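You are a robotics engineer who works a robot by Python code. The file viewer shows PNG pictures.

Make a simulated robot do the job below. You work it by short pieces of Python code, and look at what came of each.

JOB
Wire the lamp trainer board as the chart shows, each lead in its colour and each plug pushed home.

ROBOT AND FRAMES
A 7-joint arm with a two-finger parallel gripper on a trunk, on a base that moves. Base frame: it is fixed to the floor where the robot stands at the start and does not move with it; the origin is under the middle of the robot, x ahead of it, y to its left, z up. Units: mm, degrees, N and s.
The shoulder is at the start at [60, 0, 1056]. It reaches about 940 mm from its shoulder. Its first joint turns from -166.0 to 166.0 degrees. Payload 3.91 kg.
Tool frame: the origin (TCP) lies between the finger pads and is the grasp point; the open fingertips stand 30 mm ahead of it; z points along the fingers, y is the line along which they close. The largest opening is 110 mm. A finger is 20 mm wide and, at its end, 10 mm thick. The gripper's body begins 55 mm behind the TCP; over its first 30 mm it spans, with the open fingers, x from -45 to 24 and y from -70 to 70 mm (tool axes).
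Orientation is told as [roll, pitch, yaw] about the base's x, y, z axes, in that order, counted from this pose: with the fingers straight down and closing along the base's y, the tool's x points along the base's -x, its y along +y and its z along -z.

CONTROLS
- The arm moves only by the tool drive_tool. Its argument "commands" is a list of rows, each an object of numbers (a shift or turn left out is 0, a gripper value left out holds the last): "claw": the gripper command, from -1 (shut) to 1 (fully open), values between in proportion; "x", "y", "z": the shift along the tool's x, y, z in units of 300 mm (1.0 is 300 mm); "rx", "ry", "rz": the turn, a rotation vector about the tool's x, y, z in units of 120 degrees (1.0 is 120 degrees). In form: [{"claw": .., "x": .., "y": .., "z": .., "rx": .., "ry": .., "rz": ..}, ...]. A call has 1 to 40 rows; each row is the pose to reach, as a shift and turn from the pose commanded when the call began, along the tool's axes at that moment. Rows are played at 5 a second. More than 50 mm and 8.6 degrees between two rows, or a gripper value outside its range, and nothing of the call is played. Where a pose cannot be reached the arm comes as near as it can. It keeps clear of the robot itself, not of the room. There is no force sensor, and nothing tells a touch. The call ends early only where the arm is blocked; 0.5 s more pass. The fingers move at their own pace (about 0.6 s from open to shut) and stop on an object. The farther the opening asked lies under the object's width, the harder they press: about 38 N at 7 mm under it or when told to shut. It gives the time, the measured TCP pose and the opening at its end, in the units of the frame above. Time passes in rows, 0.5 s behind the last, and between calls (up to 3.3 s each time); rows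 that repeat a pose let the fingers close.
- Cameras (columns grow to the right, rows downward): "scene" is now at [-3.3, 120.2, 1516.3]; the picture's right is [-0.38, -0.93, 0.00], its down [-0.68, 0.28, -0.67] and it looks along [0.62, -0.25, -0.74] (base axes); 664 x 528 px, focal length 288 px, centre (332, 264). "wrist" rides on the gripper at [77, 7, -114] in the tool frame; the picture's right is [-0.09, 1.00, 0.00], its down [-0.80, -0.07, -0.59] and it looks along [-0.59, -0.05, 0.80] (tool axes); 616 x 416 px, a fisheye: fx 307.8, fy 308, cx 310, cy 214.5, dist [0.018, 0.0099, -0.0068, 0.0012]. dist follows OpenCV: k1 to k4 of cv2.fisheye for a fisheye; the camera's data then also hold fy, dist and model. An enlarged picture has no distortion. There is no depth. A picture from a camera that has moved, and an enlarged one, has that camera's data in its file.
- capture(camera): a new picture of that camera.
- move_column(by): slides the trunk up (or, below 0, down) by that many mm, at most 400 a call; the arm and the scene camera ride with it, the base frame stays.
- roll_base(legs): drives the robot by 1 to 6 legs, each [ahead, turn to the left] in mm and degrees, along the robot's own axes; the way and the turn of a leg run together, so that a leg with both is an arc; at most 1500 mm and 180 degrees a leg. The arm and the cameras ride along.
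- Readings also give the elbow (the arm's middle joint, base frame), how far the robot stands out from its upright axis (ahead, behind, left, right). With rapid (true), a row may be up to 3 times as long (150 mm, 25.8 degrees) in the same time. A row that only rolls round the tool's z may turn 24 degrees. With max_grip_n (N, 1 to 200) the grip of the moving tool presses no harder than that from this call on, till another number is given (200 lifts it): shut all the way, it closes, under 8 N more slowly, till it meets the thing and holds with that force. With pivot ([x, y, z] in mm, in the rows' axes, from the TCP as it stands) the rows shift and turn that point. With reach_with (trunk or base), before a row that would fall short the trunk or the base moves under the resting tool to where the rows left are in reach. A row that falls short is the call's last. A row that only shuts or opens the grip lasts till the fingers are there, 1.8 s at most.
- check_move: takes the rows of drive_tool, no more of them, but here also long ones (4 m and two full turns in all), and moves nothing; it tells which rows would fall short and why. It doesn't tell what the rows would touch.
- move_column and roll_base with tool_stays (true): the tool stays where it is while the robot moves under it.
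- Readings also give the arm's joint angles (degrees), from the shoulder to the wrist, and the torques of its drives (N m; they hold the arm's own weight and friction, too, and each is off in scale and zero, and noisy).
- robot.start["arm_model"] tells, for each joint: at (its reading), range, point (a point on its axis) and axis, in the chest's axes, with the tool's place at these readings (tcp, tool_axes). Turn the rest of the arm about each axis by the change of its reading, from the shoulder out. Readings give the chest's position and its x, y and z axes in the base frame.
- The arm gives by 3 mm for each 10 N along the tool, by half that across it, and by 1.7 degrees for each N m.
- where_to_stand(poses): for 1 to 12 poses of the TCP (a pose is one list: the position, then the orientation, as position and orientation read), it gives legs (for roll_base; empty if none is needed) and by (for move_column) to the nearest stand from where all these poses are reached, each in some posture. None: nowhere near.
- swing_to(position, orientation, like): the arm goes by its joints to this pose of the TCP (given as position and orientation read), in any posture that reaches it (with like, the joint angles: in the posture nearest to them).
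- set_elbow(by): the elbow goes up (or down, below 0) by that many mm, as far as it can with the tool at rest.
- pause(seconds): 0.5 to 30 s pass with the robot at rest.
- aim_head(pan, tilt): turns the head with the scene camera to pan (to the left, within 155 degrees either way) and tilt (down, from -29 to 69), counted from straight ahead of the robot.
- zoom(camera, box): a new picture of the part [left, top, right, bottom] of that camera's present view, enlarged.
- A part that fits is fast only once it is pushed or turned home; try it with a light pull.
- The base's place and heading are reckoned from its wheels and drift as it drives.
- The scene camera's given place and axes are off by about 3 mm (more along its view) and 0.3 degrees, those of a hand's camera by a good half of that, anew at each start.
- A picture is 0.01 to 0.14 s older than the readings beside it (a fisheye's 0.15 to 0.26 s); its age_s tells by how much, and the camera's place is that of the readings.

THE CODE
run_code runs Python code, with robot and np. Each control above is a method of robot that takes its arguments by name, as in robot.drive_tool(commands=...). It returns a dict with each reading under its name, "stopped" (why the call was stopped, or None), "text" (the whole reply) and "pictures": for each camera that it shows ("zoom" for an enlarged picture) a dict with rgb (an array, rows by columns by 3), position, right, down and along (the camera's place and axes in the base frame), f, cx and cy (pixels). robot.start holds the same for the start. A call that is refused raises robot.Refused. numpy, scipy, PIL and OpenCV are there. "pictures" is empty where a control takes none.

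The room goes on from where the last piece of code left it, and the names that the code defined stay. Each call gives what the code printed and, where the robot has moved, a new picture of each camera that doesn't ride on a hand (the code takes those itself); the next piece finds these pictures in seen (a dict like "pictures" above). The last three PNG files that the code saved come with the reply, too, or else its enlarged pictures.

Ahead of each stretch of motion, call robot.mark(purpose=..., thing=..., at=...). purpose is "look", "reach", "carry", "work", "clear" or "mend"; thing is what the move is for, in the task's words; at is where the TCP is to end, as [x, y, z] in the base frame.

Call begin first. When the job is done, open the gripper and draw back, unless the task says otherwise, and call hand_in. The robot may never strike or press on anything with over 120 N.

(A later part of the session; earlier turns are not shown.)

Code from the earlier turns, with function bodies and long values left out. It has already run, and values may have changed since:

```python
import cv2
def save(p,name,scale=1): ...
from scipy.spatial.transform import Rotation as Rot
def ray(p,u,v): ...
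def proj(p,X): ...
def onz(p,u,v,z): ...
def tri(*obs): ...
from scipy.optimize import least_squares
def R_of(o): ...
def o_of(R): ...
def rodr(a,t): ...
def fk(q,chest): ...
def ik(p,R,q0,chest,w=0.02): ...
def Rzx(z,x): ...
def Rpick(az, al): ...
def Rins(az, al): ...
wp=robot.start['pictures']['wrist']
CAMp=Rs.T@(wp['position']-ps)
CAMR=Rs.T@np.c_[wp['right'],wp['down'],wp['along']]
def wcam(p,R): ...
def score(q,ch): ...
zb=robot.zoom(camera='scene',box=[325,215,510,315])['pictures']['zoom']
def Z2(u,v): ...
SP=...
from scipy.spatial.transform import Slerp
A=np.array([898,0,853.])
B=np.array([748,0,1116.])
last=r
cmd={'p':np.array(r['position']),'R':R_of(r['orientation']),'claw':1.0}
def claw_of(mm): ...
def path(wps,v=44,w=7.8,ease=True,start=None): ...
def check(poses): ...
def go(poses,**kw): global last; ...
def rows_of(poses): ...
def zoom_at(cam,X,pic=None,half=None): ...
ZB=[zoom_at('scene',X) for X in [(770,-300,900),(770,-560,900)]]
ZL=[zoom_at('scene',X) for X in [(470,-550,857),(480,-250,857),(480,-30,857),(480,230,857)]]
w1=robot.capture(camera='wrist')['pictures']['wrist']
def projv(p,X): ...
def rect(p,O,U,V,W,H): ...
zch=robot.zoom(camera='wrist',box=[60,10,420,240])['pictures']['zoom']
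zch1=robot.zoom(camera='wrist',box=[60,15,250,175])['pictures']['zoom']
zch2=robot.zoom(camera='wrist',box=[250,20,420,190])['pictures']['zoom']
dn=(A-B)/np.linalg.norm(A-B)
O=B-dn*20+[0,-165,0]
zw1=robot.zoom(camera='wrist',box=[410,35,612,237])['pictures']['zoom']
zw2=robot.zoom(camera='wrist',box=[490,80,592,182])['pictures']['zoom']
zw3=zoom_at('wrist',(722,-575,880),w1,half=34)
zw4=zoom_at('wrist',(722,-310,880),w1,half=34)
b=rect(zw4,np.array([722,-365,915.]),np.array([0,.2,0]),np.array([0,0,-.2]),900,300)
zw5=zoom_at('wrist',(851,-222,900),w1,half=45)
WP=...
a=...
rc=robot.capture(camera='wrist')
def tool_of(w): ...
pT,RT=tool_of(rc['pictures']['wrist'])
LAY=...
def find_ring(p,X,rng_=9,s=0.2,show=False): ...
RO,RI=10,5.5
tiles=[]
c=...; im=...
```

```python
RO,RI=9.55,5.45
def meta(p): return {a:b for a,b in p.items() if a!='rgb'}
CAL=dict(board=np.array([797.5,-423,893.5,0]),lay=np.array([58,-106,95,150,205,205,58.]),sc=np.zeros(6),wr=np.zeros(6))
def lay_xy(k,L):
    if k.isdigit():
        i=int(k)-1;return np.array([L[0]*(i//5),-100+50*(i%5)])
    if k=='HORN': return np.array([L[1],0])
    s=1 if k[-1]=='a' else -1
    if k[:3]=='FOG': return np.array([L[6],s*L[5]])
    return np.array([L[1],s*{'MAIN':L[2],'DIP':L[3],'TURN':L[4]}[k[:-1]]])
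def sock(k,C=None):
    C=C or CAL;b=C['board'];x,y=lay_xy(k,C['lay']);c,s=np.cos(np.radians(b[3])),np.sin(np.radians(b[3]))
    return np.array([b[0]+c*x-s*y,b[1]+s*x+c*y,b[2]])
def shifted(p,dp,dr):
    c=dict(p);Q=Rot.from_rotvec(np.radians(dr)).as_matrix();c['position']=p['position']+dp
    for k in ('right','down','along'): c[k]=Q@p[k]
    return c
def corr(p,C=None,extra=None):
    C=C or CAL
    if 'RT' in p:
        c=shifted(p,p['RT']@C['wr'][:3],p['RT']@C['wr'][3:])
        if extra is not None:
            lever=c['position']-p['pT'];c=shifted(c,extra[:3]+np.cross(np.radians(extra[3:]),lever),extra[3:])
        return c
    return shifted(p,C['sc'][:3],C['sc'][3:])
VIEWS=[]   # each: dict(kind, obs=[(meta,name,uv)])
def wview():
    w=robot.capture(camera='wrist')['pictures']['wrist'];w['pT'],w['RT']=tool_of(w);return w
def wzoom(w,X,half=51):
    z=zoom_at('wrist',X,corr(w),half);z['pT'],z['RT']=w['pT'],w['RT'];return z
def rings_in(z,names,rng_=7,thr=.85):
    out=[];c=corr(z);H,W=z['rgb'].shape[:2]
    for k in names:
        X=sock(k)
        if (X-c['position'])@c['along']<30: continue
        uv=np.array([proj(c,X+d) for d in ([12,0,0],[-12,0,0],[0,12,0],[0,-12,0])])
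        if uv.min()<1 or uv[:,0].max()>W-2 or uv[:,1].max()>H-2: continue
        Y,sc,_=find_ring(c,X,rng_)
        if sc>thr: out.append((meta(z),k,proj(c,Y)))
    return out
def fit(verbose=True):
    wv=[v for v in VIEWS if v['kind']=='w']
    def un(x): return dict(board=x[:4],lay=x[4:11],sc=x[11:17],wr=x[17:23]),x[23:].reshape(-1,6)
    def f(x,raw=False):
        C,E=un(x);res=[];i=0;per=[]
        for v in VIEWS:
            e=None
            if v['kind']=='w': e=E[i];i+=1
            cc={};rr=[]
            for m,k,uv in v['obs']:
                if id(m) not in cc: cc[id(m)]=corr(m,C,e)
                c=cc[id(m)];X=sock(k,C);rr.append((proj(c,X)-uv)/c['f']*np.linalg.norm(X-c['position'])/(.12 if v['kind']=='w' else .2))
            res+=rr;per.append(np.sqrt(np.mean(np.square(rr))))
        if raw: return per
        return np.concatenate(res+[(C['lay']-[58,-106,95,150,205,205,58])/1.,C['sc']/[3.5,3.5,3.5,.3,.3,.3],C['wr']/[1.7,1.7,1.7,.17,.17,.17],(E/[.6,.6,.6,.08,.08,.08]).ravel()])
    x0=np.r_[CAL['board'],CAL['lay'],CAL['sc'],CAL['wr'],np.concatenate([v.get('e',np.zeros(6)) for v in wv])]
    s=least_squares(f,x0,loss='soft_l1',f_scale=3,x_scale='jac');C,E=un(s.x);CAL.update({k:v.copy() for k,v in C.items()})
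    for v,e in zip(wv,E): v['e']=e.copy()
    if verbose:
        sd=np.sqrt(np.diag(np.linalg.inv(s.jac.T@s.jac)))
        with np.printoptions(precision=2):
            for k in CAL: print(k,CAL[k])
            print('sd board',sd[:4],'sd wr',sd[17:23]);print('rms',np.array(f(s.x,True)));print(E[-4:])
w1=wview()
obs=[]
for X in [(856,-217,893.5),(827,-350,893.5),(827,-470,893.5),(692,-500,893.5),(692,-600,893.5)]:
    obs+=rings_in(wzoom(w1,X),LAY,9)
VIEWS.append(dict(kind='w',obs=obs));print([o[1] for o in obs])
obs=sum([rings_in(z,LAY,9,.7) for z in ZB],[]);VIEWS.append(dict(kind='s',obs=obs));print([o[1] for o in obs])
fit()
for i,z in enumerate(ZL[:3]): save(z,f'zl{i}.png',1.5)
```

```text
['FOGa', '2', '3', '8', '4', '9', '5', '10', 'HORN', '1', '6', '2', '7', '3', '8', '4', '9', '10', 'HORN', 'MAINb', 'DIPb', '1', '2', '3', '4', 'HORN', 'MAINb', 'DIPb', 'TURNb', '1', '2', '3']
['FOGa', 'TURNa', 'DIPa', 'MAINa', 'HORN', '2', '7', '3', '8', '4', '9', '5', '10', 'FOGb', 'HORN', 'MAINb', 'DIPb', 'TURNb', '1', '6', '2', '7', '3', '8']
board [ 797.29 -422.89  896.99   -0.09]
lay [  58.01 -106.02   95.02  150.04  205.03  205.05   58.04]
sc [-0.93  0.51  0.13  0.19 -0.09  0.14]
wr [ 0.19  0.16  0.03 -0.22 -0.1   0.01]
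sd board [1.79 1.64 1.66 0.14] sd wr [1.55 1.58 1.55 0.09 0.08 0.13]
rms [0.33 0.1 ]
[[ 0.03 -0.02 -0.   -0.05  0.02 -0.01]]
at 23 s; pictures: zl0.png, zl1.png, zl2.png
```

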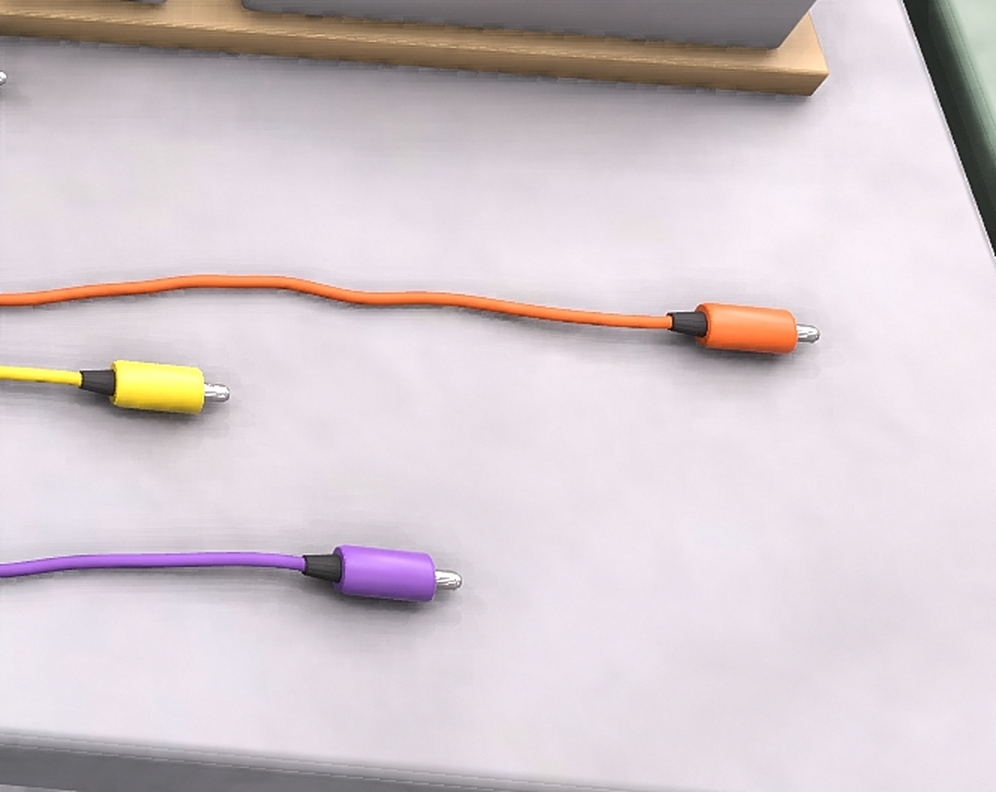

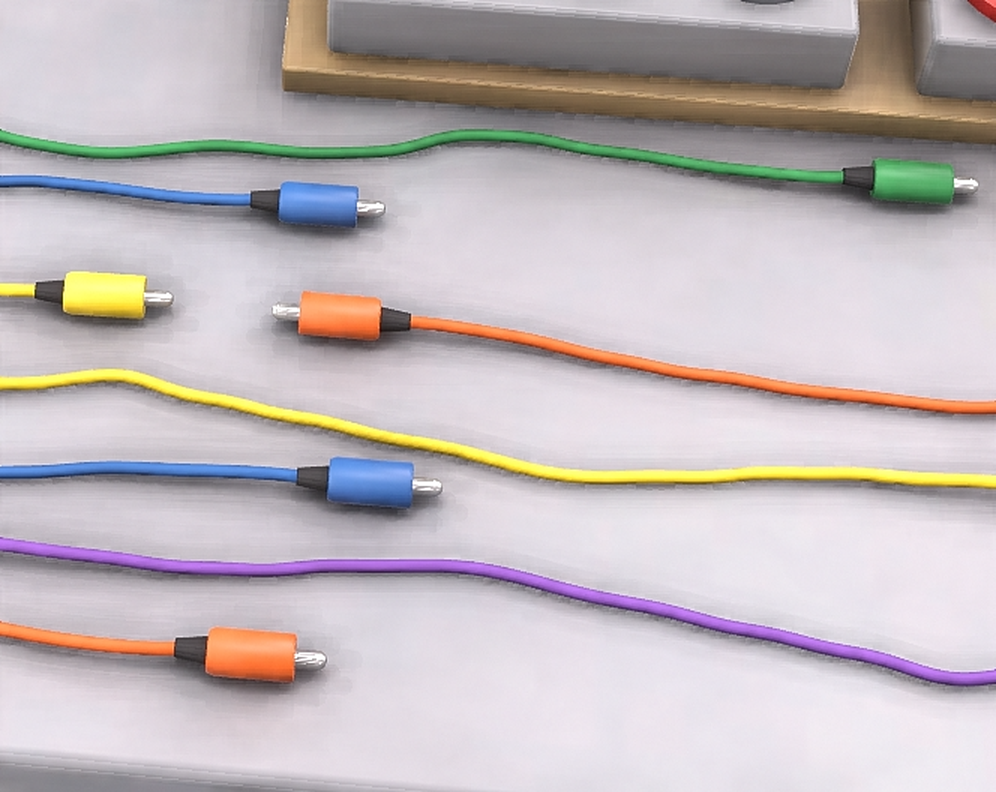

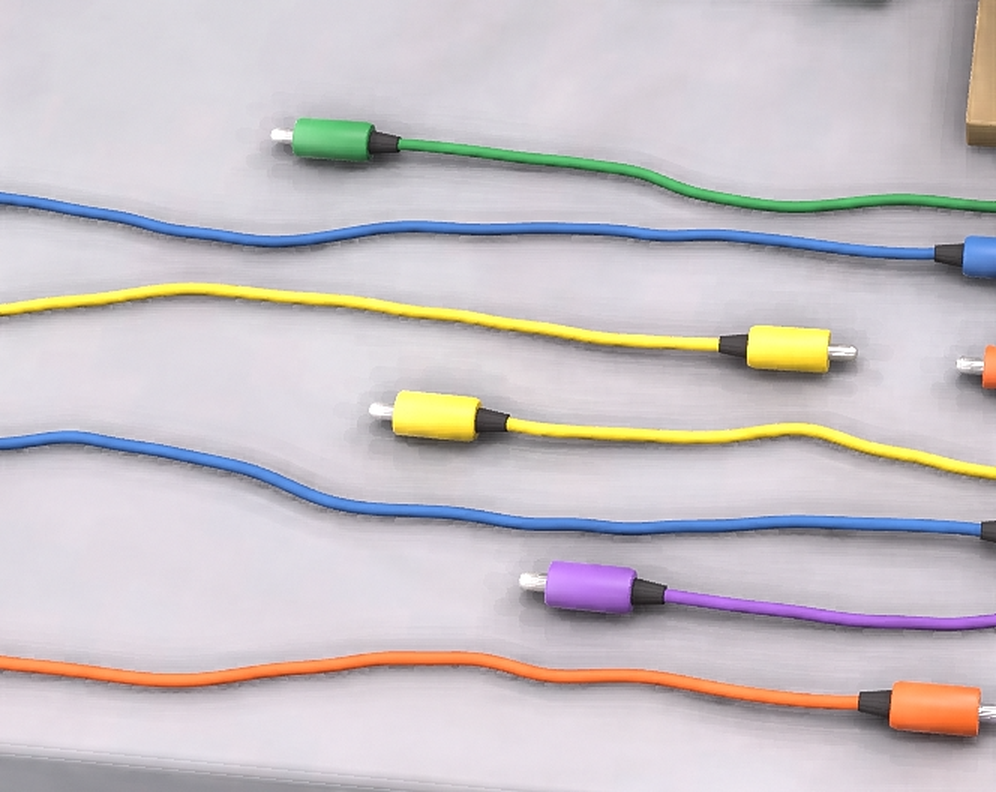

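```python
from scipy.spatial import ConvexHull
from scipy.ndimage import map_coordinates,gaussian_filter
DIM=dict(r=7.25,L=26.,pin=9.,rel=9.)
HUE=dict(green=132,blue=217,yellow=56,orange=19,purple=274)
def colmap(p,col):
    im=p['rgb'].astype('f4')/255;hsv=cv2.cvtColor(im,cv2.COLOR_RGB2HSV)
    dh=np.abs((hsv[...,0]-HUE[col]+180)%360-180)
    chroma=im.max(2)-im.min(2)
    return chroma*np.clip((32-dh)/12,0,1)
def perp(a):
    u=np.cross(a,[0.3,0.5,0.81]);u/=np.linalg.norm(u);return u,np.cross(a,u)
def plug_contour(c,F,a,D,n=14):
    """3D points on the outline of the body (F: centre of its front face, a: the way the pin points) and their outward partners"""
    r,L=D['r'],D['L'];v=c['position']-F;vp=v-a*(v@a);d=np.linalg.norm(vp);e1=vp/d;e2=np.cross(a,e1)
    th=np.arccos(r/d);P=[];N=[];T=[]
    for s in (1,-1):
        nn=np.cos(th)*e1+s*np.sin(th)*e2
        for t in np.linspace(2,L-2,n): P.append(F-a*t+r*nn);N.append(nn);T.append(0)
    for end,(C,sg) in enumerate(((F,1),(F-a*L,-1))):
        facing=((c['position']-C)@a)*sg>0
        ang=np.linspace(th+.35,2*np.pi-th-.35,n) if facing else np.linspace(-th+.35,th-.35,n)
        for t in ang:
            nn=np.cos(t)*e1+np.sin(t)*e2
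            if facing and abs(np.sin(t))*r<(3.2 if sg>0 else 5.0): P.append(C+r*nn);N.append(a*sg);T.append(-1);continue
            P.append(C+(r-.3)*nn);N.append(a*sg);T.append(1+end)
    return np.array(P),np.array(N),np.array(T)
def edges(c,cm,F,a,D,srch):
    P,N,T=plug_contour(c,F,a,D);uv=np.array(projv(c,P)).T;u2=np.array(projv(c,P+N*.5)).T;n=u2-uv
    for e in (1,2):
        idx=np.where(np.arange(len(P))//14==e+1)[0];tg=np.gradient(uv[idx],axis=0);nn=np.c_[tg[:,1],-tg[:,0]];nn*=np.sign((nn*n[idx]).sum(1))[:,None];n[idx]=nn
    n/=np.linalg.norm(n,axis=1)[:,None];pxmm=c['f']/np.linalg.norm(F-c['position'])
    K=max(srch*pxmm,2.5);s=np.arange(-K,K+.01,.25)
    pts=uv[:,None]+n[:,None]*s[None,:,None];val=map_coordinates(cm,[pts[...,1],pts[...,0]],order=1,mode='nearest')
    g=-np.gradient(val,axis=1)*4;i=g.argmax(1);gm=g.max(1)
    off=np.array([ (lambda w,ss:(w*ss).sum()/max(w.sum(),1e-9))(np.clip(g[k,max(0,i[k]-5):i[k]+6]-gm[k]*.5,0,None),s[max(0,i[k]-5):i[k]+6]) for k in range(len(P))])
    ok=(T>=0)&(gm>.02)&(i>0)&(i<len(s)-1)
    return uv+n*off[:,None],n,ok,pxmm
def adir(az,el): return np.array([np.cos(np.radians(az))*np.cos(np.radians(el)),np.sin(np.radians(az))*np.cos(np.radians(el)),np.sin(np.radians(el))])
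def fit_plug(cams,col,F,a,free='xya',D=None,prior=None,sched=(4,3,2,1,.7),keep=None):
    """free: x y z (place), a (azimuth), e (tilt; with a: both tilts), r, L"""
    D=dict(D or DIM);F=np.array(F,float);a=np.array(a,float);cms=[gaussian_filter(colmap(c,col),.8) for c in cams]
    for srch in sched:
        E=[edges(c,cm,F,a,D,srch) for c,cm in zip(cams,cms)]
        if keep is not None: E=[(t,n,ok&keep(c,t),px) for c,(t,n,ok,px) in zip(cams,E)]
        u=np.cross([0,0,1.],a) if abs(a[2])<.8 else np.cross([0,1.,0],a);u/=np.linalg.norm(u);w=np.cross(a,u)
        def un(x):
            v=dict(zip(free,x));aa=a+np.radians(v.get('a',0))*u+np.radians(v.get('e',0))*w;aa/=np.linalg.norm(aa)
            return F+[v.get('x',0),v.get('y',0),v.get('z',0)],aa,dict(D,r=D['r']+v.get('r',0),L=D['L']+v.get('L',0))
        def f(x):
            FF,aa,DD=un(x);res=[]
            for c,(t,n,ok,px) in zip(cams,E):
                P,_,_=plug_contour(c,FF,aa,DD);res.append((((np.array(projv(c,P)).T-t)*n).sum(1))[ok])
            res.append(x*.02)
            if prior is not None: res.append(prior(FF,aa))
            return np.concatenate(res)
        s=least_squares(f,np.zeros(len(free)),loss='cauchy',f_scale=max(.5,srch*E[0][3]*.15));F,a,D=un(s.x)
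    rr=s.fun[:sum(e[2].sum() for e in E)]
    return dict(F=F,a=a,D=D,az=np.degrees(np.arctan2(a[1],a[0])),el=np.degrees(np.arcsin(a[2])),med=float(np.median(np.abs(rr))),n=int((np.abs(rr)<1.2).sum()),E=E)
def draw_plug(c,fitr,im=None,k=0):
    im=c['rgb'].copy() if im is None else im
    P,_,T=plug_contour(c,fitr['F'],fitr['a'],fitr['D'])
    for uv in np.array(projv(c,P)).T: cv2.circle(im,(int(round(uv[0]*16)),int(round(uv[1]*16))),16,(255,0,255),-1,cv2.LINE_AA,4)
    uv=proj(c,fitr['F']+fitr['a']*DIM['pin']);cv2.circle(im,(int(round(uv[0]*16)),int(round(uv[1]*16))),24,(255,0,0),-1,cv2.LINE_AA,4)
    return im
ZT=850.
def on_table(z,col,front,rear,free='xya'):
    c=corr(z);a=onz(c,*front,ZT+DIM['r']);b=onz(c,*rear,ZT+DIM['r']);d=(a-b)/np.linalg.norm(a-b)
    return fit_plug([c],col,(a+b)/2+d*DIM['L']/2,d,free)
PL={}
for nm,zi,col,fr,re in [('or3R',0,'orange',(797,331),(703,325)),('y2R',0,'yellow',(203,390),(113,384)),('puR',0,'purple',(435,577),(340,570)),('g2R',1,'green',(952,184),(873,179)),('b1R',1,'blue',(358,206),(280,202)),('y1R',1,'yellow',(145,297),(64,292)),('or3L',1,'orange',(299,313),(381,319)),('b2R',1,'blue',(413,485),(329,479)),('or1R',1,'orange',(296,657),(207,651)),('g2L',2,'green',(293,137),(372,142)),('y2L',2,'yellow',(393,413),(478,418)),('puL',2,'purple',(546,584),(634,590))]:
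    f_=on_table(ZL[zi],col,np.array(fr)/1.5,np.array(re)/1.5,'xyarL');PL[nm]=f_;print(nm,f_['F'],round(f_['az'],1),round(f_['D']['r'],2),round(f_['D']['L'],2),round(f_['med'],2),f_['n'])
im=None
for k in ('g2R','b1R','y1R','or3L','b2R','or1R'): im=draw_plug(corr(ZL[1]),PL[k],im)
save(im,'fit.png',1.8)
cb=corr(zb)
print('board',[onz(cb,*Z2(*a),z) for a,z in [((60,751),850),((1259,841),850),((58,733),862),((1267,823),862),((97,718),862),((507,749),862),((1228,802),862)]])
```

```text
or3R [ 499.5 -639.6  857.2] -90.2 6.76 25.31 0.17 48
y2R [ 463.2 -453.9  857.2] -90.6 6.83 25.04 0.14 47
puR [ 409.8 -513.3  857.2] -90.7 6.77 25.26 0.16 48
g2R [ 571.2 -395.1  857.2] -89.8 6.61 24.87 0.13 46
b1R [ 544.6 -197.4  857.2] -89.9 6.66 25.85 0.14 50
y1R [ 504.6 -130.6  857.2] -89.2 6.83 25.75 0.15 49
or3L [ 503.6 -181.8  857.2] 89.5 6.76 25.83 0.13 48
b2R [ 446.9 -221.3  857.2] -89.9 6.71 25.98 0.12 56
or1R [ 389.2 -189.8  857.2] -90.0 6.83 25.97 0.12 50
g2L [571.6  62.6 857.2] 90.1 6.6 24.33 0.11 45
y2L [470.5   3.8 857.2] 89.3 6.84 24.92 0.11 47
puL [417.8 -55.6 857.2] 89.0 6.74 25.23 0.12 48
board [array([ 593.5, -169. ,  850. ]), array([ 592.9, -677.5,  850. ]), array([ 594.7, -168.1,  862. ]), array([ 594.2, -675.9,  862. ]), array([ 604. , -184.3,  862. ]), array([ 603.5, -361.3,  862. ]), array([ 603.3, -662.5,  862. ])]
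at 23 s; pictures: fit.png
```

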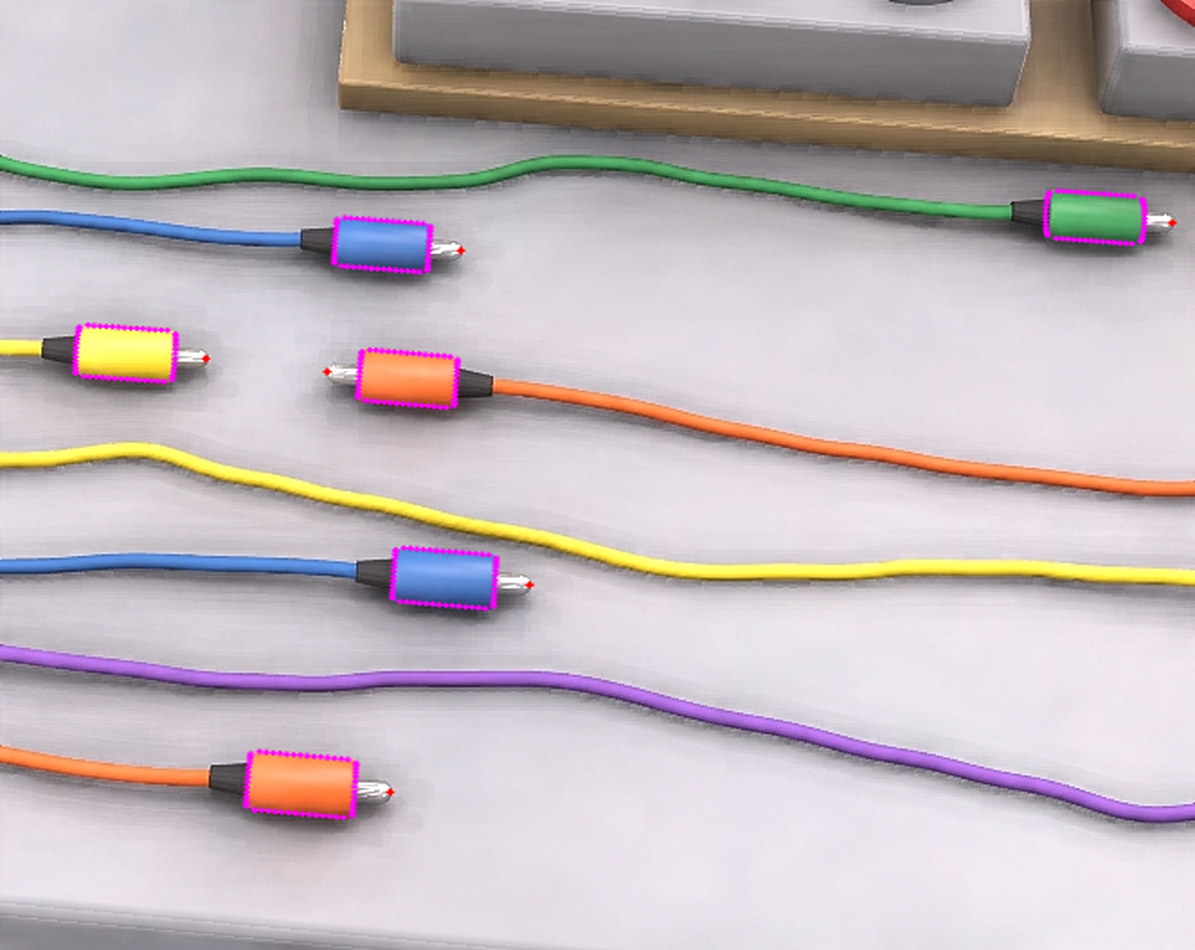

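```python
DIM['r']=7.0
s3=robot.capture(camera='scene')['pictures']['scene']
zg=zoom_at('scene',w1['pT']+w1['RT']@[0,0,-70],s3)
def grid(z,pT,RT,x,name,scale=1.6):
    c=corr(z);im=cv2.resize(z['rgb'],None,fx=scale,fy=scale,interpolation=cv2.INTER_CUBIC)
    for a,b in [((x,y,30),(x,y,-140)) for y in (-70,-50,0,50,70)]+[((x,-80,zz),(x,80,zz)) for zz in (30,0,-55,-85,-120)]:
        u=[tuple(np.int32((proj(c,pT+RT@np.array(k,float))+.5)*scale)) for k in (a,b)];cv2.line(im,u[0],u[1],(255,0,0),1)
    save(im,name)
grid(zg,w1['pT'],w1['RT'],-24,'g.png')
wt=dict(wp);wt['position']=np.array([77.,7,-114]);wt['right'],wt['down'],wt['along']=CAMR.T
def onx(p,u,v,x):
    o,d=ray(p,u,v);return o+d*(x-o[0])/d[0]
for k,(u,v),x in [('rail front L',(262,499),24),('rail front R',(997,454),24),('rail rear L',(222,604),24),('rail rear R',(1045,560),24),('grey L',(152,760),30),('grey R',(1127,720),30),('tipL in',(416,324),10),('tipL out',(388,326),10),('tipR in',(830,290),10),('tipR out',(858,290),10),('tipL in far',(431,380),-10),('tipR in far',(823,345),-10)]:
    print(k,onx(wt,u/2-.25,v/2-.25,x))
```

```text
rail front L [ 24.  -52.5 -53.2]
rail front R [ 24.   56.1 -54. ]
rail rear L [ 24.  -49.2 -73.7]
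rail rear R [ 24.   53.2 -74. ]
grey L [ 30.  -42.6 -98.6]
grey R [ 30.   47.7 -98.3]
tipL in [ 10.  -54.9  32.4]
tipL out [ 10.  -63.8  33.4]
tipR in [10.  57.3 33.5]
tipR out [10.  65.1 32.9]
tipL in far [-10.  -56.5  35.6]
tipR in far [-10.   58.5  39. ]
at 23 s; pictures: g.png
```

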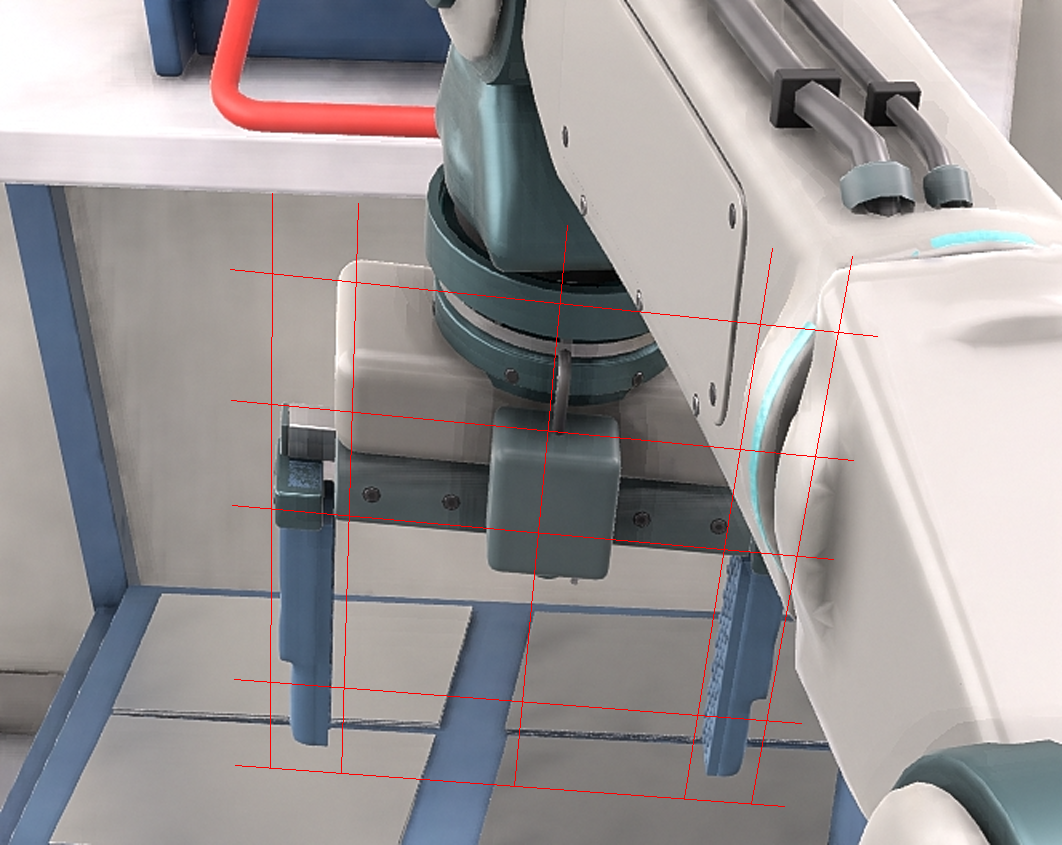

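```python
def boxpts(lo,hi,st=12):
    g=[np.linspace(a,b,max(2,int(np.ceil((b-a)/st))+1)) for a,b in zip(lo,hi)]
    P=np.array(np.meshgrid(*g)).reshape(3,-1).T
    return P[((P==np.array(lo))|(P==np.array(hi))).any(1)]
ang=np.linspace(0,2*np.pi,16,endpoint=False)
BODY=np.vstack([boxpts((-24,-54,-75),(24,54,-55)),boxpts((-28,-54,-112),(30,54,-75)),boxpts((-45,-17,-88),(-24,17,-53))]+[np.c_[46*np.cos(ang),46*np.sin(ang),np.full(16,z)] for z in (-115,-140,-170,-205,-235)])
CAMB=np.array([77,7,-114.])+boxpts((-24,-22,-32),(24,22,2))@CAMR.T
def fingerpts(op):
    h=op/2;P=np.vstack([boxpts((-10,h,0),(10,h+10,30),6),boxpts((-10,h,-55),(10,h+15,0),8)]);return np.vstack([P,P*[1,-1,1]])
def sd_box(P,lo,hi):
    d=np.maximum(np.array(lo)-P,P-np.array(hi));return np.linalg.norm(np.maximum(d,0),axis=1)+np.minimum(d.max(1),0)
PLUGGED={}
def obstacles():
    bx,by,bz=CAL['board'][:3];O={'table':((352,-718,ZT-30),(928,374,ZT)),'green table':((350,-1500,800),(930,-728,855)),'board':((bx-204,by-255,ZT),(bx+97,by+255,ZT+12)),
     'hlR':((bx-194,by+61,ZT),(bx-76,by+240,bz)),'hlL':((bx-194,by-240,ZT),(bx-76,by-61,bz)),'horn':((bx-194,by-42,ZT),(bx-76,by+42,bz)),
     'lensR':((bx-182,by+67,ZT),(bx-126,by+226,bz+9)),'lensL':((bx-182,by-226,ZT),(bx-126,by-67,bz+9)),'hornc':((bx-188,by-34,ZT),(bx-120,by+34,bz+17)),
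     'fuse':((bx-24,by-130,ZT),(bx+88,by+130,bz)),'fogR':((bx-26,by+170,ZT),(bx+88,by+240,bz)),'fogL':((bx-26,by-240,ZT),(bx+88,by-170,bz)),
     'flensR':((bx-16,by+178,ZT),(bx+38,by+232,bz+10)),'flensL':((bx-16,by-232,ZT),(bx+38,by-178,bz+10)),'chartbase':((712,-140,ZT),(902,277,ZT+4))}
    for k in PLUGGED: s=sock(k);O['plug'+k]=(s-[7,7,0],s+[7,7,38])
    return O
CHART=np.vstack([[A+(B-A)*s+[4,y,0] for s in np.linspace(0,1,32) for y in np.linspace(-141,277,42)]]+[[np.array([716,y,853])*(1-s)+np.array([785,y,1055])*s for s in np.linspace(0,1,30)] for y in (-58,194)])
from scipy.spatial import cKDTree
CHT=cKDTree(CHART)
def clearance(p,R,claw,skip=()):
    out={}
    for nm,P in (('fing',fingerpts((claw+1)*55)),('body',BODY),('cam',CAMB)):
        W=p+P@R.T;best=(float(CHT.query(W)[0].min())-3,'chart')
        for k,(lo,hi) in obstacles().items():
            if k in skip: continue
            d=float(sd_box(W,lo,hi).min())
            if d<best[0]: best=(d,k)
        out[nm]=(round(best[0],1),best[1])
    return out
def path_clear(poses,skip=()):
    res={}
    for i,(p,R,c) in enumerate(poses):
        for k,v in clearance(p,R,c,skip).items():
            if k not in res or v[0]<res[k][0]: res[k]=(v[0],v[1],i)
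    return res
def Ft(al,hA=1.0,gap=4.0):
    """front-face centre of a plug in the tool frame for a grasp at angle al"""
    s,c=np.sin(np.radians(al)),np.cos(np.radians(al));a=np.array([s,0,c]);n=np.array([c,0,-s])
    return (a@[10,0,30]+gap)*a+(n@[-10,0,30]+DIM['r']-hA)*n,a
def grasp_pose(F,az,al,skew=0,hA=1.0,gap=4.0):
    R=Rpick(az+skew,al);f,a=Ft(al,hA,gap);mid=np.array(F)-adir(az,0)*16.5
    return mid-R@(f-a*16.5),R
g=PL['g2R'];g['F'][2]=857
pg,Rg=grasp_pose(g['F'],g['az'],33,20);print(pg,clearance(pg,Rg,claw_of(24),('table',)))
Rm=Slerp([0,1],Rot.from_matrix([cmd['R'],Rg]))
P=path([((735,-215,1165),Rm(.25).as_matrix(),.5),((590,-345,1010),Rm(.8).as_matrix(),-.3),(pg+[-3,0,40],Rg,claw_of(25))])
print(len(P),path_clear(P),check(P))
```

```text
[ 564.8 -361.6  875.7] {'fing': (-0.9, 'board'), 'body': (6.0, 'hlR'), 'cam': (105.9, 'lensR')}
14 {'fing': (12.4, 'horn', 13), 'body': (30.4, 'lensR', 13), 'cam': (142.4, 'lensR', 13)} every row is in reach
at 23 s; pictures: scene
```

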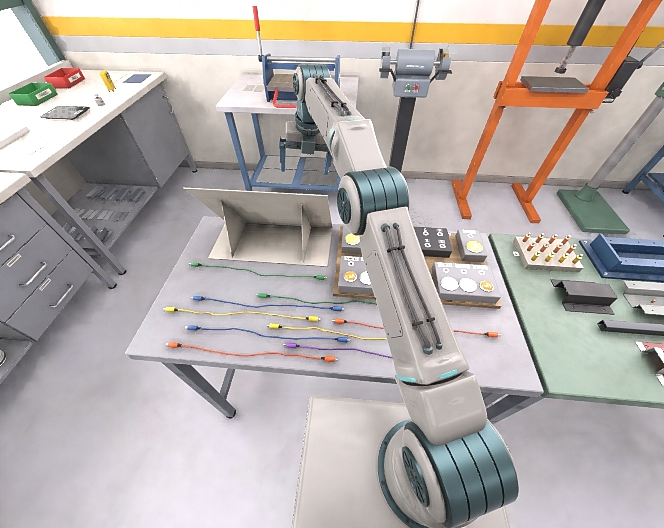

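```python
P=path([((735,-215,1165),Rm(.25).as_matrix(),.5),((585,-345,1010),Rm(.8).as_matrix(),-.3),(pg+[-5,0,35],Rg,claw_of(25))])
robot.mark(purpose='reach',thing='green lead, first plug',at=[float(x) for x in pg])
r=go(P)
```

```text
t 26.5 n 14 pos [ 559.1 -361.5  911.1] err [-0.7  0.1  0.4] [ 0.  -0.3  0.3] open 24.8 q [-68.8, 67.7, -49.3, 124.3, -27.8, 20.7, -46.1]
at 27 s; pictures: scene
```

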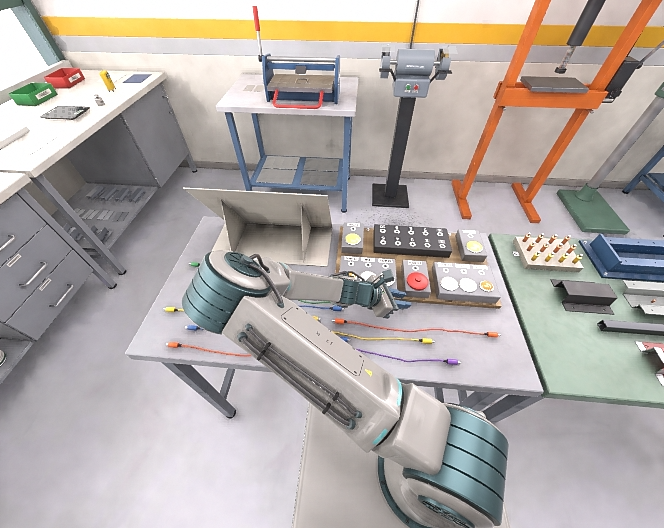

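```python
def add_view(w,centres=None,half=51,thr=.85,verbose=True):
    c=corr(w);obs=[];done=set()
    for k in LAY:
        if k in done or k in PLUGGED: continue
        X=sock(k)
        if (X-c['position'])@c['along']<20: continue
        u,v=proj(c,X)
        if not(15<u<600 and 15<v<235): continue
        z=wzoom(w,X,half);o=[x for x in rings_in(z,[n for n in LAY if n not in PLUGGED and n not in done],6,thr)];obs+=o;done|={x[1] for x in o}
    print('rings',[o[1] for o in obs])
    if len(obs)>=1:
        VIEWS.append(dict(kind='w',obs=obs,w=meta(w)));fit(verbose);return VIEWS[-1]['e']
    return None
w=wview();print(w['pT'],o_of(w['RT']),last['position'],last['orientation'],cmd['p'])
e=add_view(w)
zp=wzoom(w,g['F']-g['a']*10)
s=robot.capture(camera='scene')['pictures']['scene']
zs=zoom_at('scene',cmd['p']+cmd['R']@[0,0,-50],s)
save(w,'w.png',2);save(zp,'zp.png',1.5);save(zs,'zs.png',1.6)
```

```text
[ 560.7 -361.7  911.7] [ -0.5  57.  110. ] [559.1, -361.5, 911.1] [-0.6, 57.1, 110.0] [ 559.8 -361.6  910.7]
rings ['MAINa', 'HORN', 'FOGb', '1', '6', '2', '7', '3', '8', '4', '9', '5', '10']
board [ 796.15 -423.18  897.74   -0.04]
lay [  58.01 -106.02   95.03  150.04  205.04  205.06   58.06]
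sc [-2.22 -0.32  0.91  0.18 -0.09  0.19]
wr [-0.94 -0.07 -0.72 -0.23 -0.18 -0.01]
sd board [0.94 0.98 1.36 0.1 ] sd wr [0.96 0.99 1.18 0.08 0.06 0.09]
rms [0.33 0.1  0.22]
[[-0.02 -0.12  0.01 -0.03 -0.05  0.02]
 [ 0.08  0.13 -0.04  0.08  0.01 -0.03]]
at 27 s; pictures: w.png, zp.png, zs.png
```

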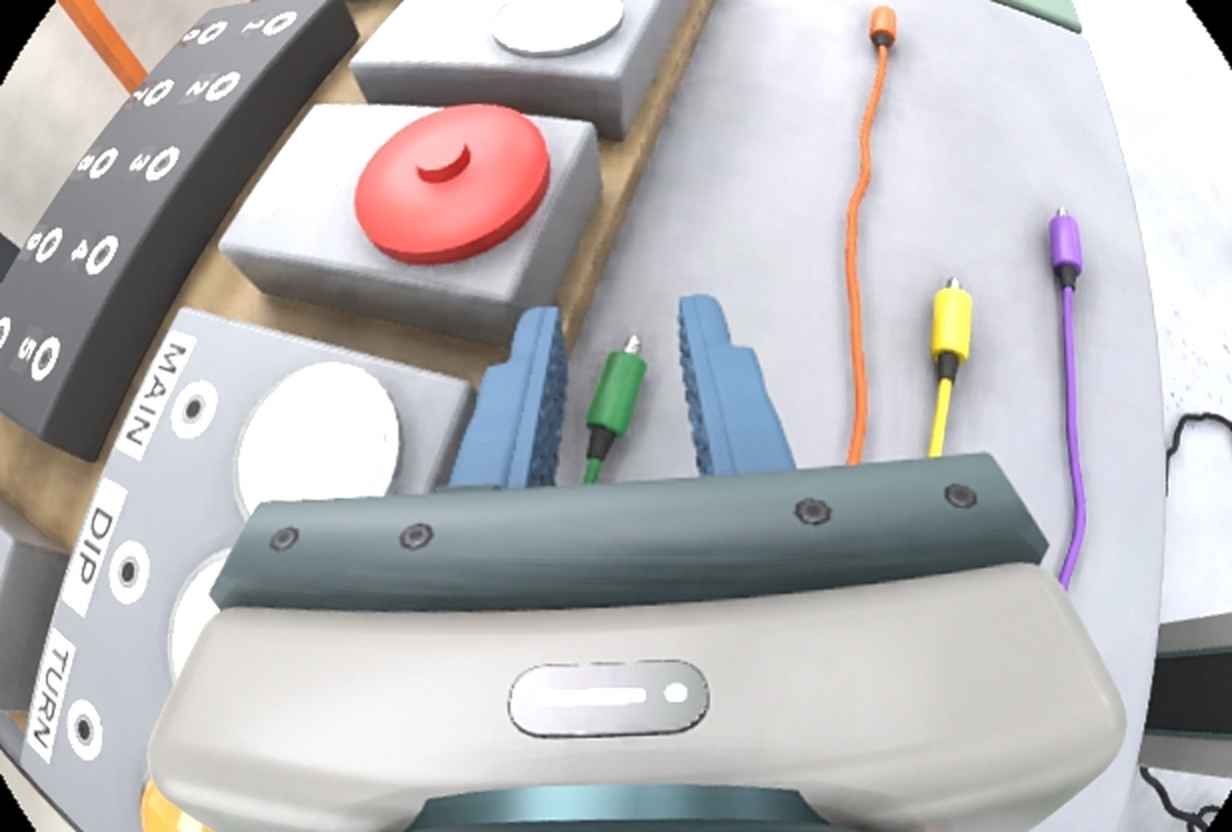

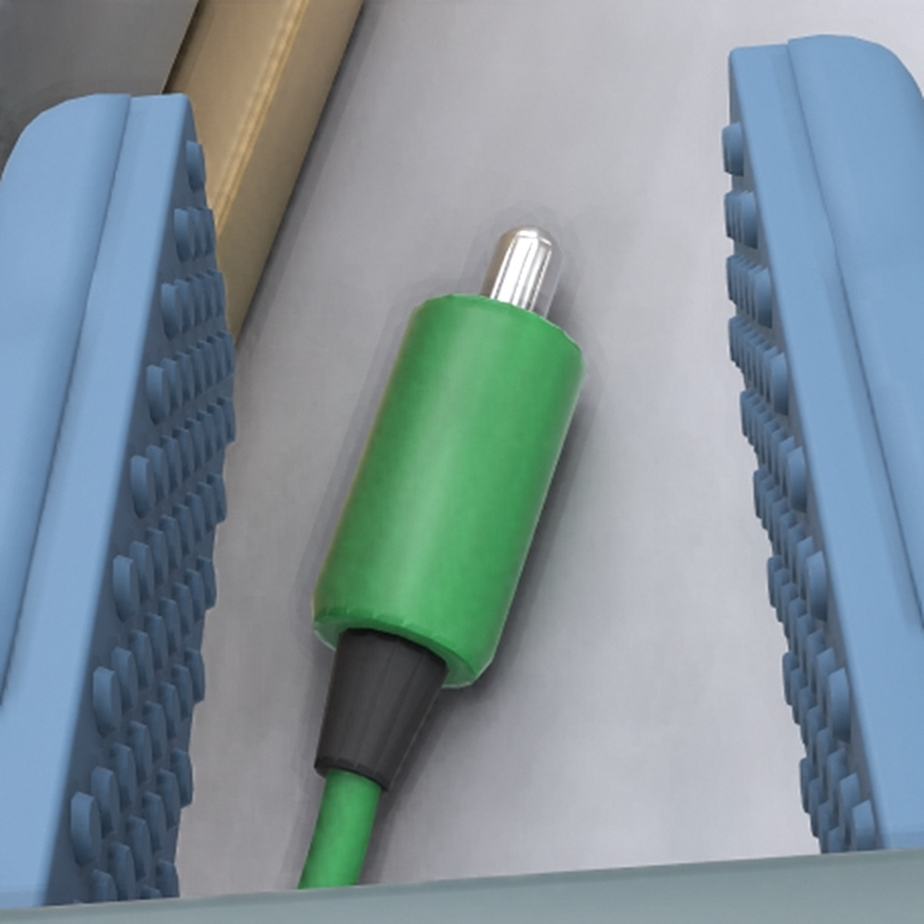

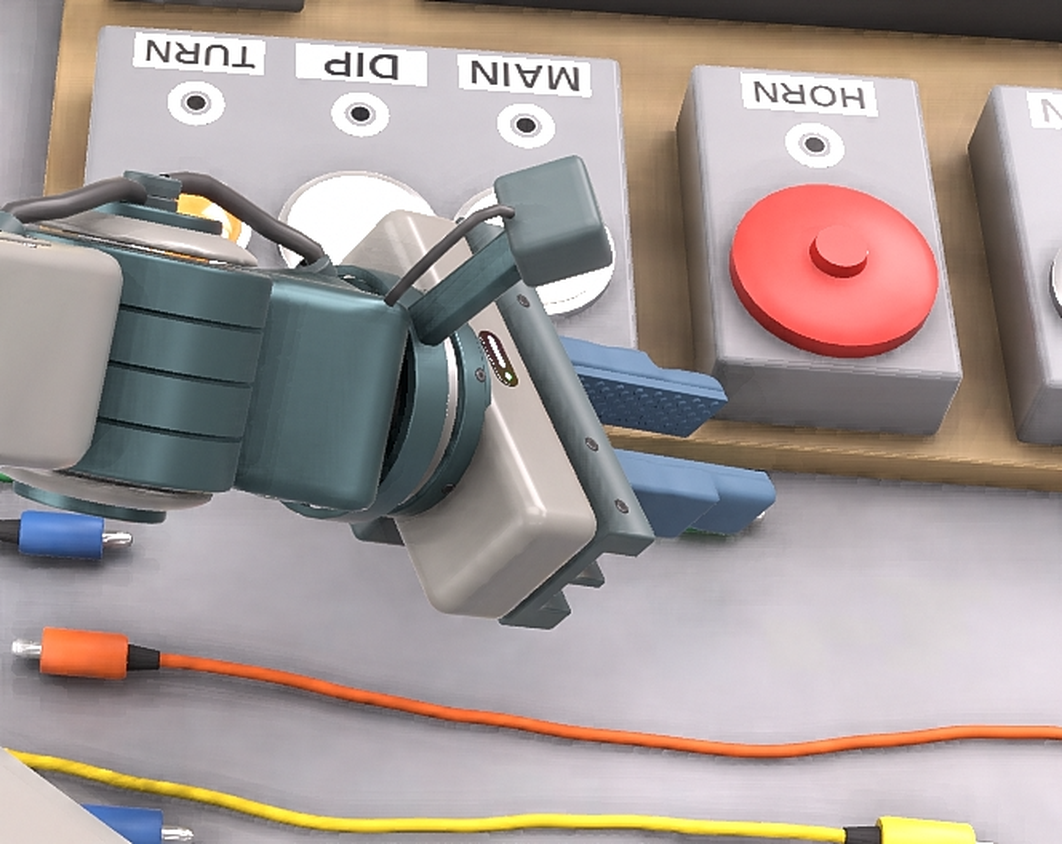

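```python
CAMB=np.array([77,7,-114.])+boxpts((-15,-15,-28),(15,15,2))@CAMR.T
def edges(c,cm,F,a,D,srch):
    P,N,T=plug_contour(c,F,a,D);uv=np.array(projv(c,P)).T;u2=np.array(projv(c,P+N*.5)).T;n=u2-uv
    for e in (1,2):
        idx=np.where(np.arange(len(P))//14==e+1)[0];tg=np.gradient(uv[idx],axis=0);nn=np.c_[tg[:,1],-tg[:,0]];nn*=np.sign((nn*n[idx]).sum(1))[:,None];n[idx]=nn
    n/=np.linalg.norm(n,axis=1)[:,None];pxmm=c['f']/np.linalg.norm(F-c['position'])
    K=max(srch*pxmm,4);s=np.arange(-K,K+.01,.25)
    pts=uv[:,None]+n[:,None]*s[None,:,None];val=map_coordinates(cm,[pts[...,1],pts[...,0]],order=1,mode='nearest')
    g=-np.gradient(val,axis=1)*4;i=g.argmax(1);gm=g.max(1)
    ok=(T>=0)&(gm>.015)&(i>0)&(i<len(s)-1)
    if srch<=1:   # sharpen on the brightness edge next to the colour edge
        if '_f' not in c: c['_f']=gaussian_filter(c['rgb'].astype('f4')/255,(.7,.7,0))
        g2=np.sqrt(sum(np.gradient(map_coordinates(c['_f'][...,k],[pts[...,1],pts[...,0]],order=1,mode='nearest'),axis=1)**2 for k in range(3)))
        near=(s[None]>s[i][:,None]-1.5)&(s[None]<s[i][:,None]+3);g=g2*near;i=g.argmax(1);gm=g.max(1)
    off=np.array([(lambda w,ss:(w*ss).sum()/max(w.sum(),1e-9))(np.clip(g[k,max(0,i[k]-5):i[k]+6]-gm[k]*.6,0,None),s[max(0,i[k]-5):i[k]+6]) for k in range(len(P))])
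    return uv+n*off[:,None],n,ok,pxmm
def plug_contour(c,F,a,D,n=14):
    r,L=D['r'],D['L'];v=c['position']-F;vp=v-a*(v@a);d=np.linalg.norm(vp);e1=vp/d;e2=np.cross(a,e1)
    th=np.arccos(min(r/d,.99));P=[];N=[];T=[]
    for s in (1,-1):
        nn=np.cos(th)*e1+s*np.sin(th)*e2
        for t in np.linspace(1.5,L-2.5,n): P.append(F-a*t+r*nn);N.append(nn);T.append(0)
    for end,(C,sg) in enumerate(((F,1),(F-a*L,-1))):
        facing=((c['position']-C)@a)*sg>0
        ang=np.linspace(th+.35,2*np.pi-th-.35,n) if facing else np.linspace(-th+.35,th-.35,n)
        for t in ang:
            nn=np.cos(t)*e1+np.sin(t)*e2;P.append(C+(r-(0.1 if sg>0 else 1.))*nn);N.append(a*sg)
            T.append(-1 if facing and abs(np.sin(t))*r<(3.2 if sg>0 else 5.0) else 1+end)
    return np.array(P),np.array(N),np.array(T)
cw=corr(zp,extra=e);cs=corr(ZL[1])
f1=fit_plug([cw,cs],'green',g['F']+[-1,0,0],g['a'],'xyzarL');print(f1['F'],f1['az'],f1['D'],f1['med'],f1['n'])
f2=fit_plug([cw],'green',f1['F'],f1['a'],'xyzaeL');print(f2['F'],f2['az'],f2['el'],f2['D'],f2['med'],f2['n'])
save(draw_plug(cw,f1),'fit.png',1.5)
for nm,col in (('y2R','yellow'),('puR','purple'),('or3R','orange')):
    z_=corr(wzoom(w,PL[nm]['F']-PL[nm]['a']*10),extra=e)
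    f_=fit_plug([z_,corr(ZL[0])],col,PL[nm]['F']+[-1,0,0],PL[nm]['a'],'xyzarL');print(nm,f_['F'],f_['az'],f_['D'],f_['med'],f_['n'])
zf=wzoom(w,w['pT']+w['RT']@[5,0,20]);save(zf,'zf.png',1.5)
```

```text
[ 572.  -396.2  854.4] -89.93788505513746 {'r': np.float64(6.820758913873974), 'L': np.float64(25.842383149524643), 'pin': 9.0, 'rel': 9.0} 0.30255809609111484 86
[ 573.1 -398.4  849.3] -89.60969294103548 -1.741985985473756 {'r': 7.0, 'L': np.float64(26.576400356467907), 'pin': 9.0, 'rel': 9.0} 0.20967847277715512 44
y2R [ 463.7 -455.2  854.3] -90.90233667875313 {'r': np.float64(6.98895602356709), 'L': np.float64(25.70395643954813), 'pin': 9.0, 'rel': 9.0} 0.13222123620708257 93
puR [ 410.1 -515.1  854.1] -91.09257019170077 {'r': np.float64(6.923952974554128), 'L': np.float64(25.792895247827254), 'pin': 9.0, 'rel': 9.0} 0.15277756300123635 95
or3R [ 500.5 -642.1  854.1] -90.49898774764782 {'r': np.float64(6.869658682143741), 'L': np.float64(26.10648078736849), 'pin': 9.0, 'rel': 9.0} 0.16775150227095137 96
at 27 s; pictures: fit.png, zf.png
```

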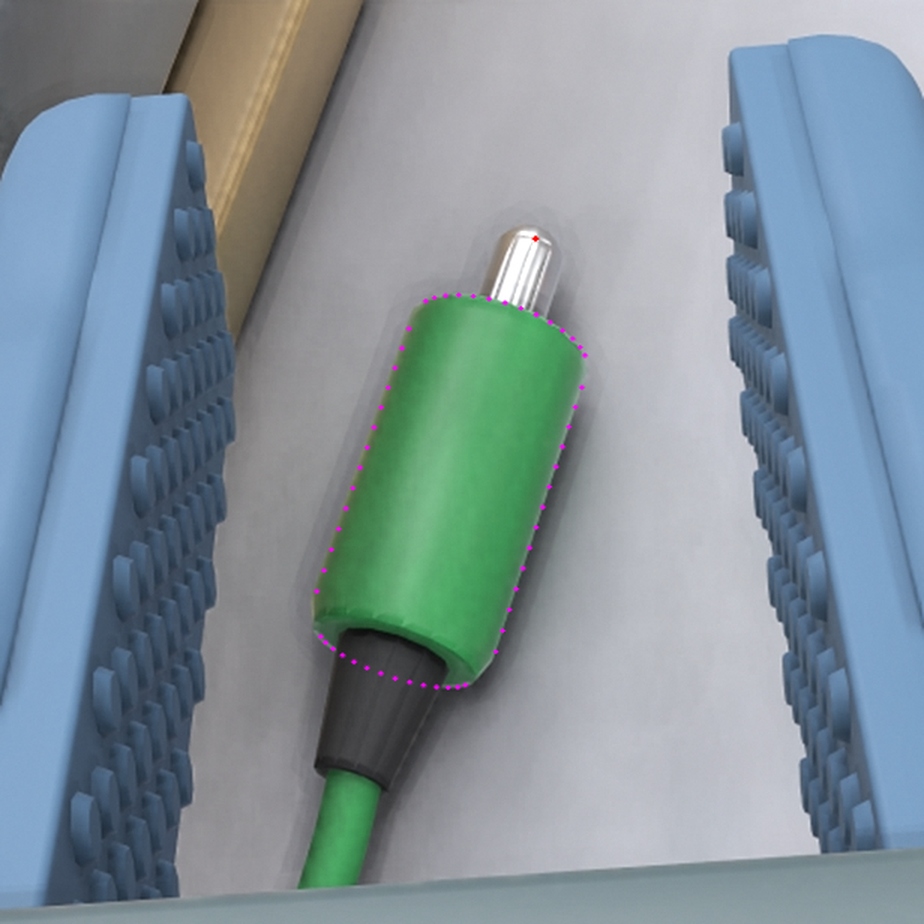

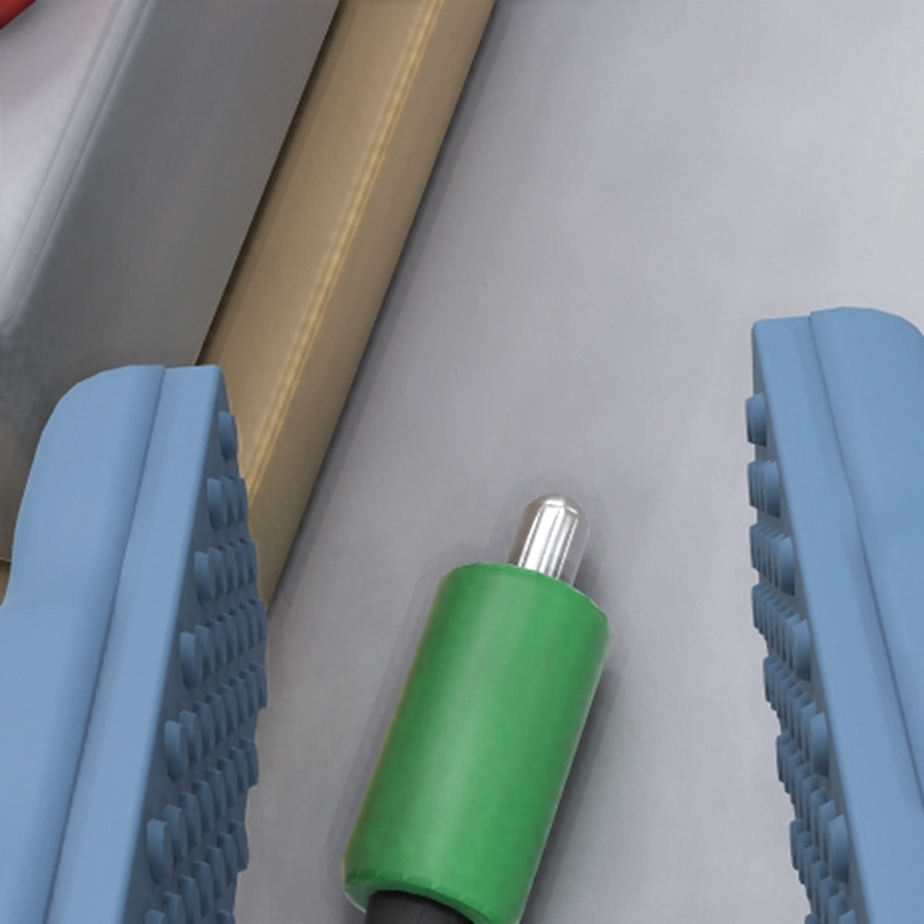

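```python
def crop(p,u,v,h,sc):
    M=np.array([[sc,0,(h-u)*sc],[0,sc,(h-v)*sc]],float);return cv2.warpAffine(p['rgb'],M,(int(2*h*sc),int(2*h*sc)),flags=cv2.INTER_CUBIC)
tiles=[];cen=[]
for z_,y,h in ((zch,-55.5,15),(zw1,55.5,15),(zf,-13,30),(zf,13,30)):
    T=(w1['pT'],w1['RT']) if abs(y)>50 else (w['pT'],w['RT'])
    z_['pT'],z_['RT']=T
    u,v=proj(corr(z_),T[0]+T[1]@[10,y,30]);cen.append((u,v,h));t=crop(z_,u,v,h,150/h);cv2.drawMarker(t,(150,150),(255,0,0),cv2.MARKER_CROSS,10,1);tiles.append(t)
save(np.hstack(tiles),'tips.png');print(cen)
```

```text
[(np.float64(328.2349746374132), np.float64(408.45706098127874), 15), (np.float64(4.409483390791081), np.float64(402.29393221392803), 15), (np.float64(154.9242385251297), np.float64(225.65140858002997), 30), (np.float64(450.7938938208765), np.float64(201.18402669612266), 30)]
at 27 s; pictures: tips.png
```

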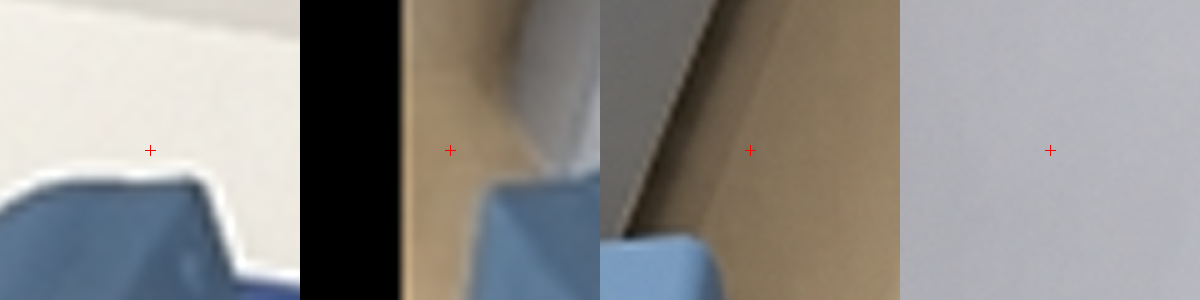

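```python
TIPS=[(zch,(333.2,411.3),-110),(zw1,(8.1,405.8),110),(zf,(147.1,242.7),-24.9),(zf,(501.8,213.8),24.9)]
def tipfit():
    def f(x):
        return np.concatenate([(proj(corr(z_),z_['pT']+z_['RT']@[x[0],x[1]+np.sign(o)*(abs(o)/2+x[3]),x[2]])-uv)/z_['f']*160 for z_,uv,o in TIPS])
    s_=least_squares(f,[10,0,30,.5]);return s_.x,s_.fun
with np.printoptions(precision=2): print(tipfit())
print('board edge',[onz(corr(zf,extra=e),u/1.5,v/1.5,zz) for u,v,zz in [(494,0,847.3),(268,610,847.3),(440,0,859.3),(255,475,859.3)]])
```

```text
(array([ 3.66,  1.28, 40.52,  4.34]), array([ 0.06, -0.02,  0.07,  0.09, -0.06, -0.02, -0.06, -0.05]))
board edge [array([ 593.6, -454.8,  847.3]), array([ 593.4, -393.8,  847.3]), array([ 594.1, -444.8,  859.3]), array([ 594.4, -399.2,  859.3])]
at 27 s; pictures: none, as the robot has not moved
```

```python
zt=zoom_at('scene',cmd['p']+cmd['R']@[0,0,10],s,half=25)
cs=corr(zt);im=cv2.resize(zt['rgb'],None,fx=1.8,fy=1.8,interpolation=cv2.INTER_CUBIC)
for y in (-13,13,23):
    pts=[w['pT']+w['RT']@[x,y,z] for x,z in ((10,-20),(10,30),(-10,30),(-10,-20))]
    cv2.polylines(im,[np.int32([(proj(cs,p_)+.5)*1.8-.5 for p_ in pts])],False,(255,0,0),1)
save(im,'zt.png');print(zt['f'],zf['f'])
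```

```text
3807.6 1781.4
at 27 s; pictures: zt.png
```

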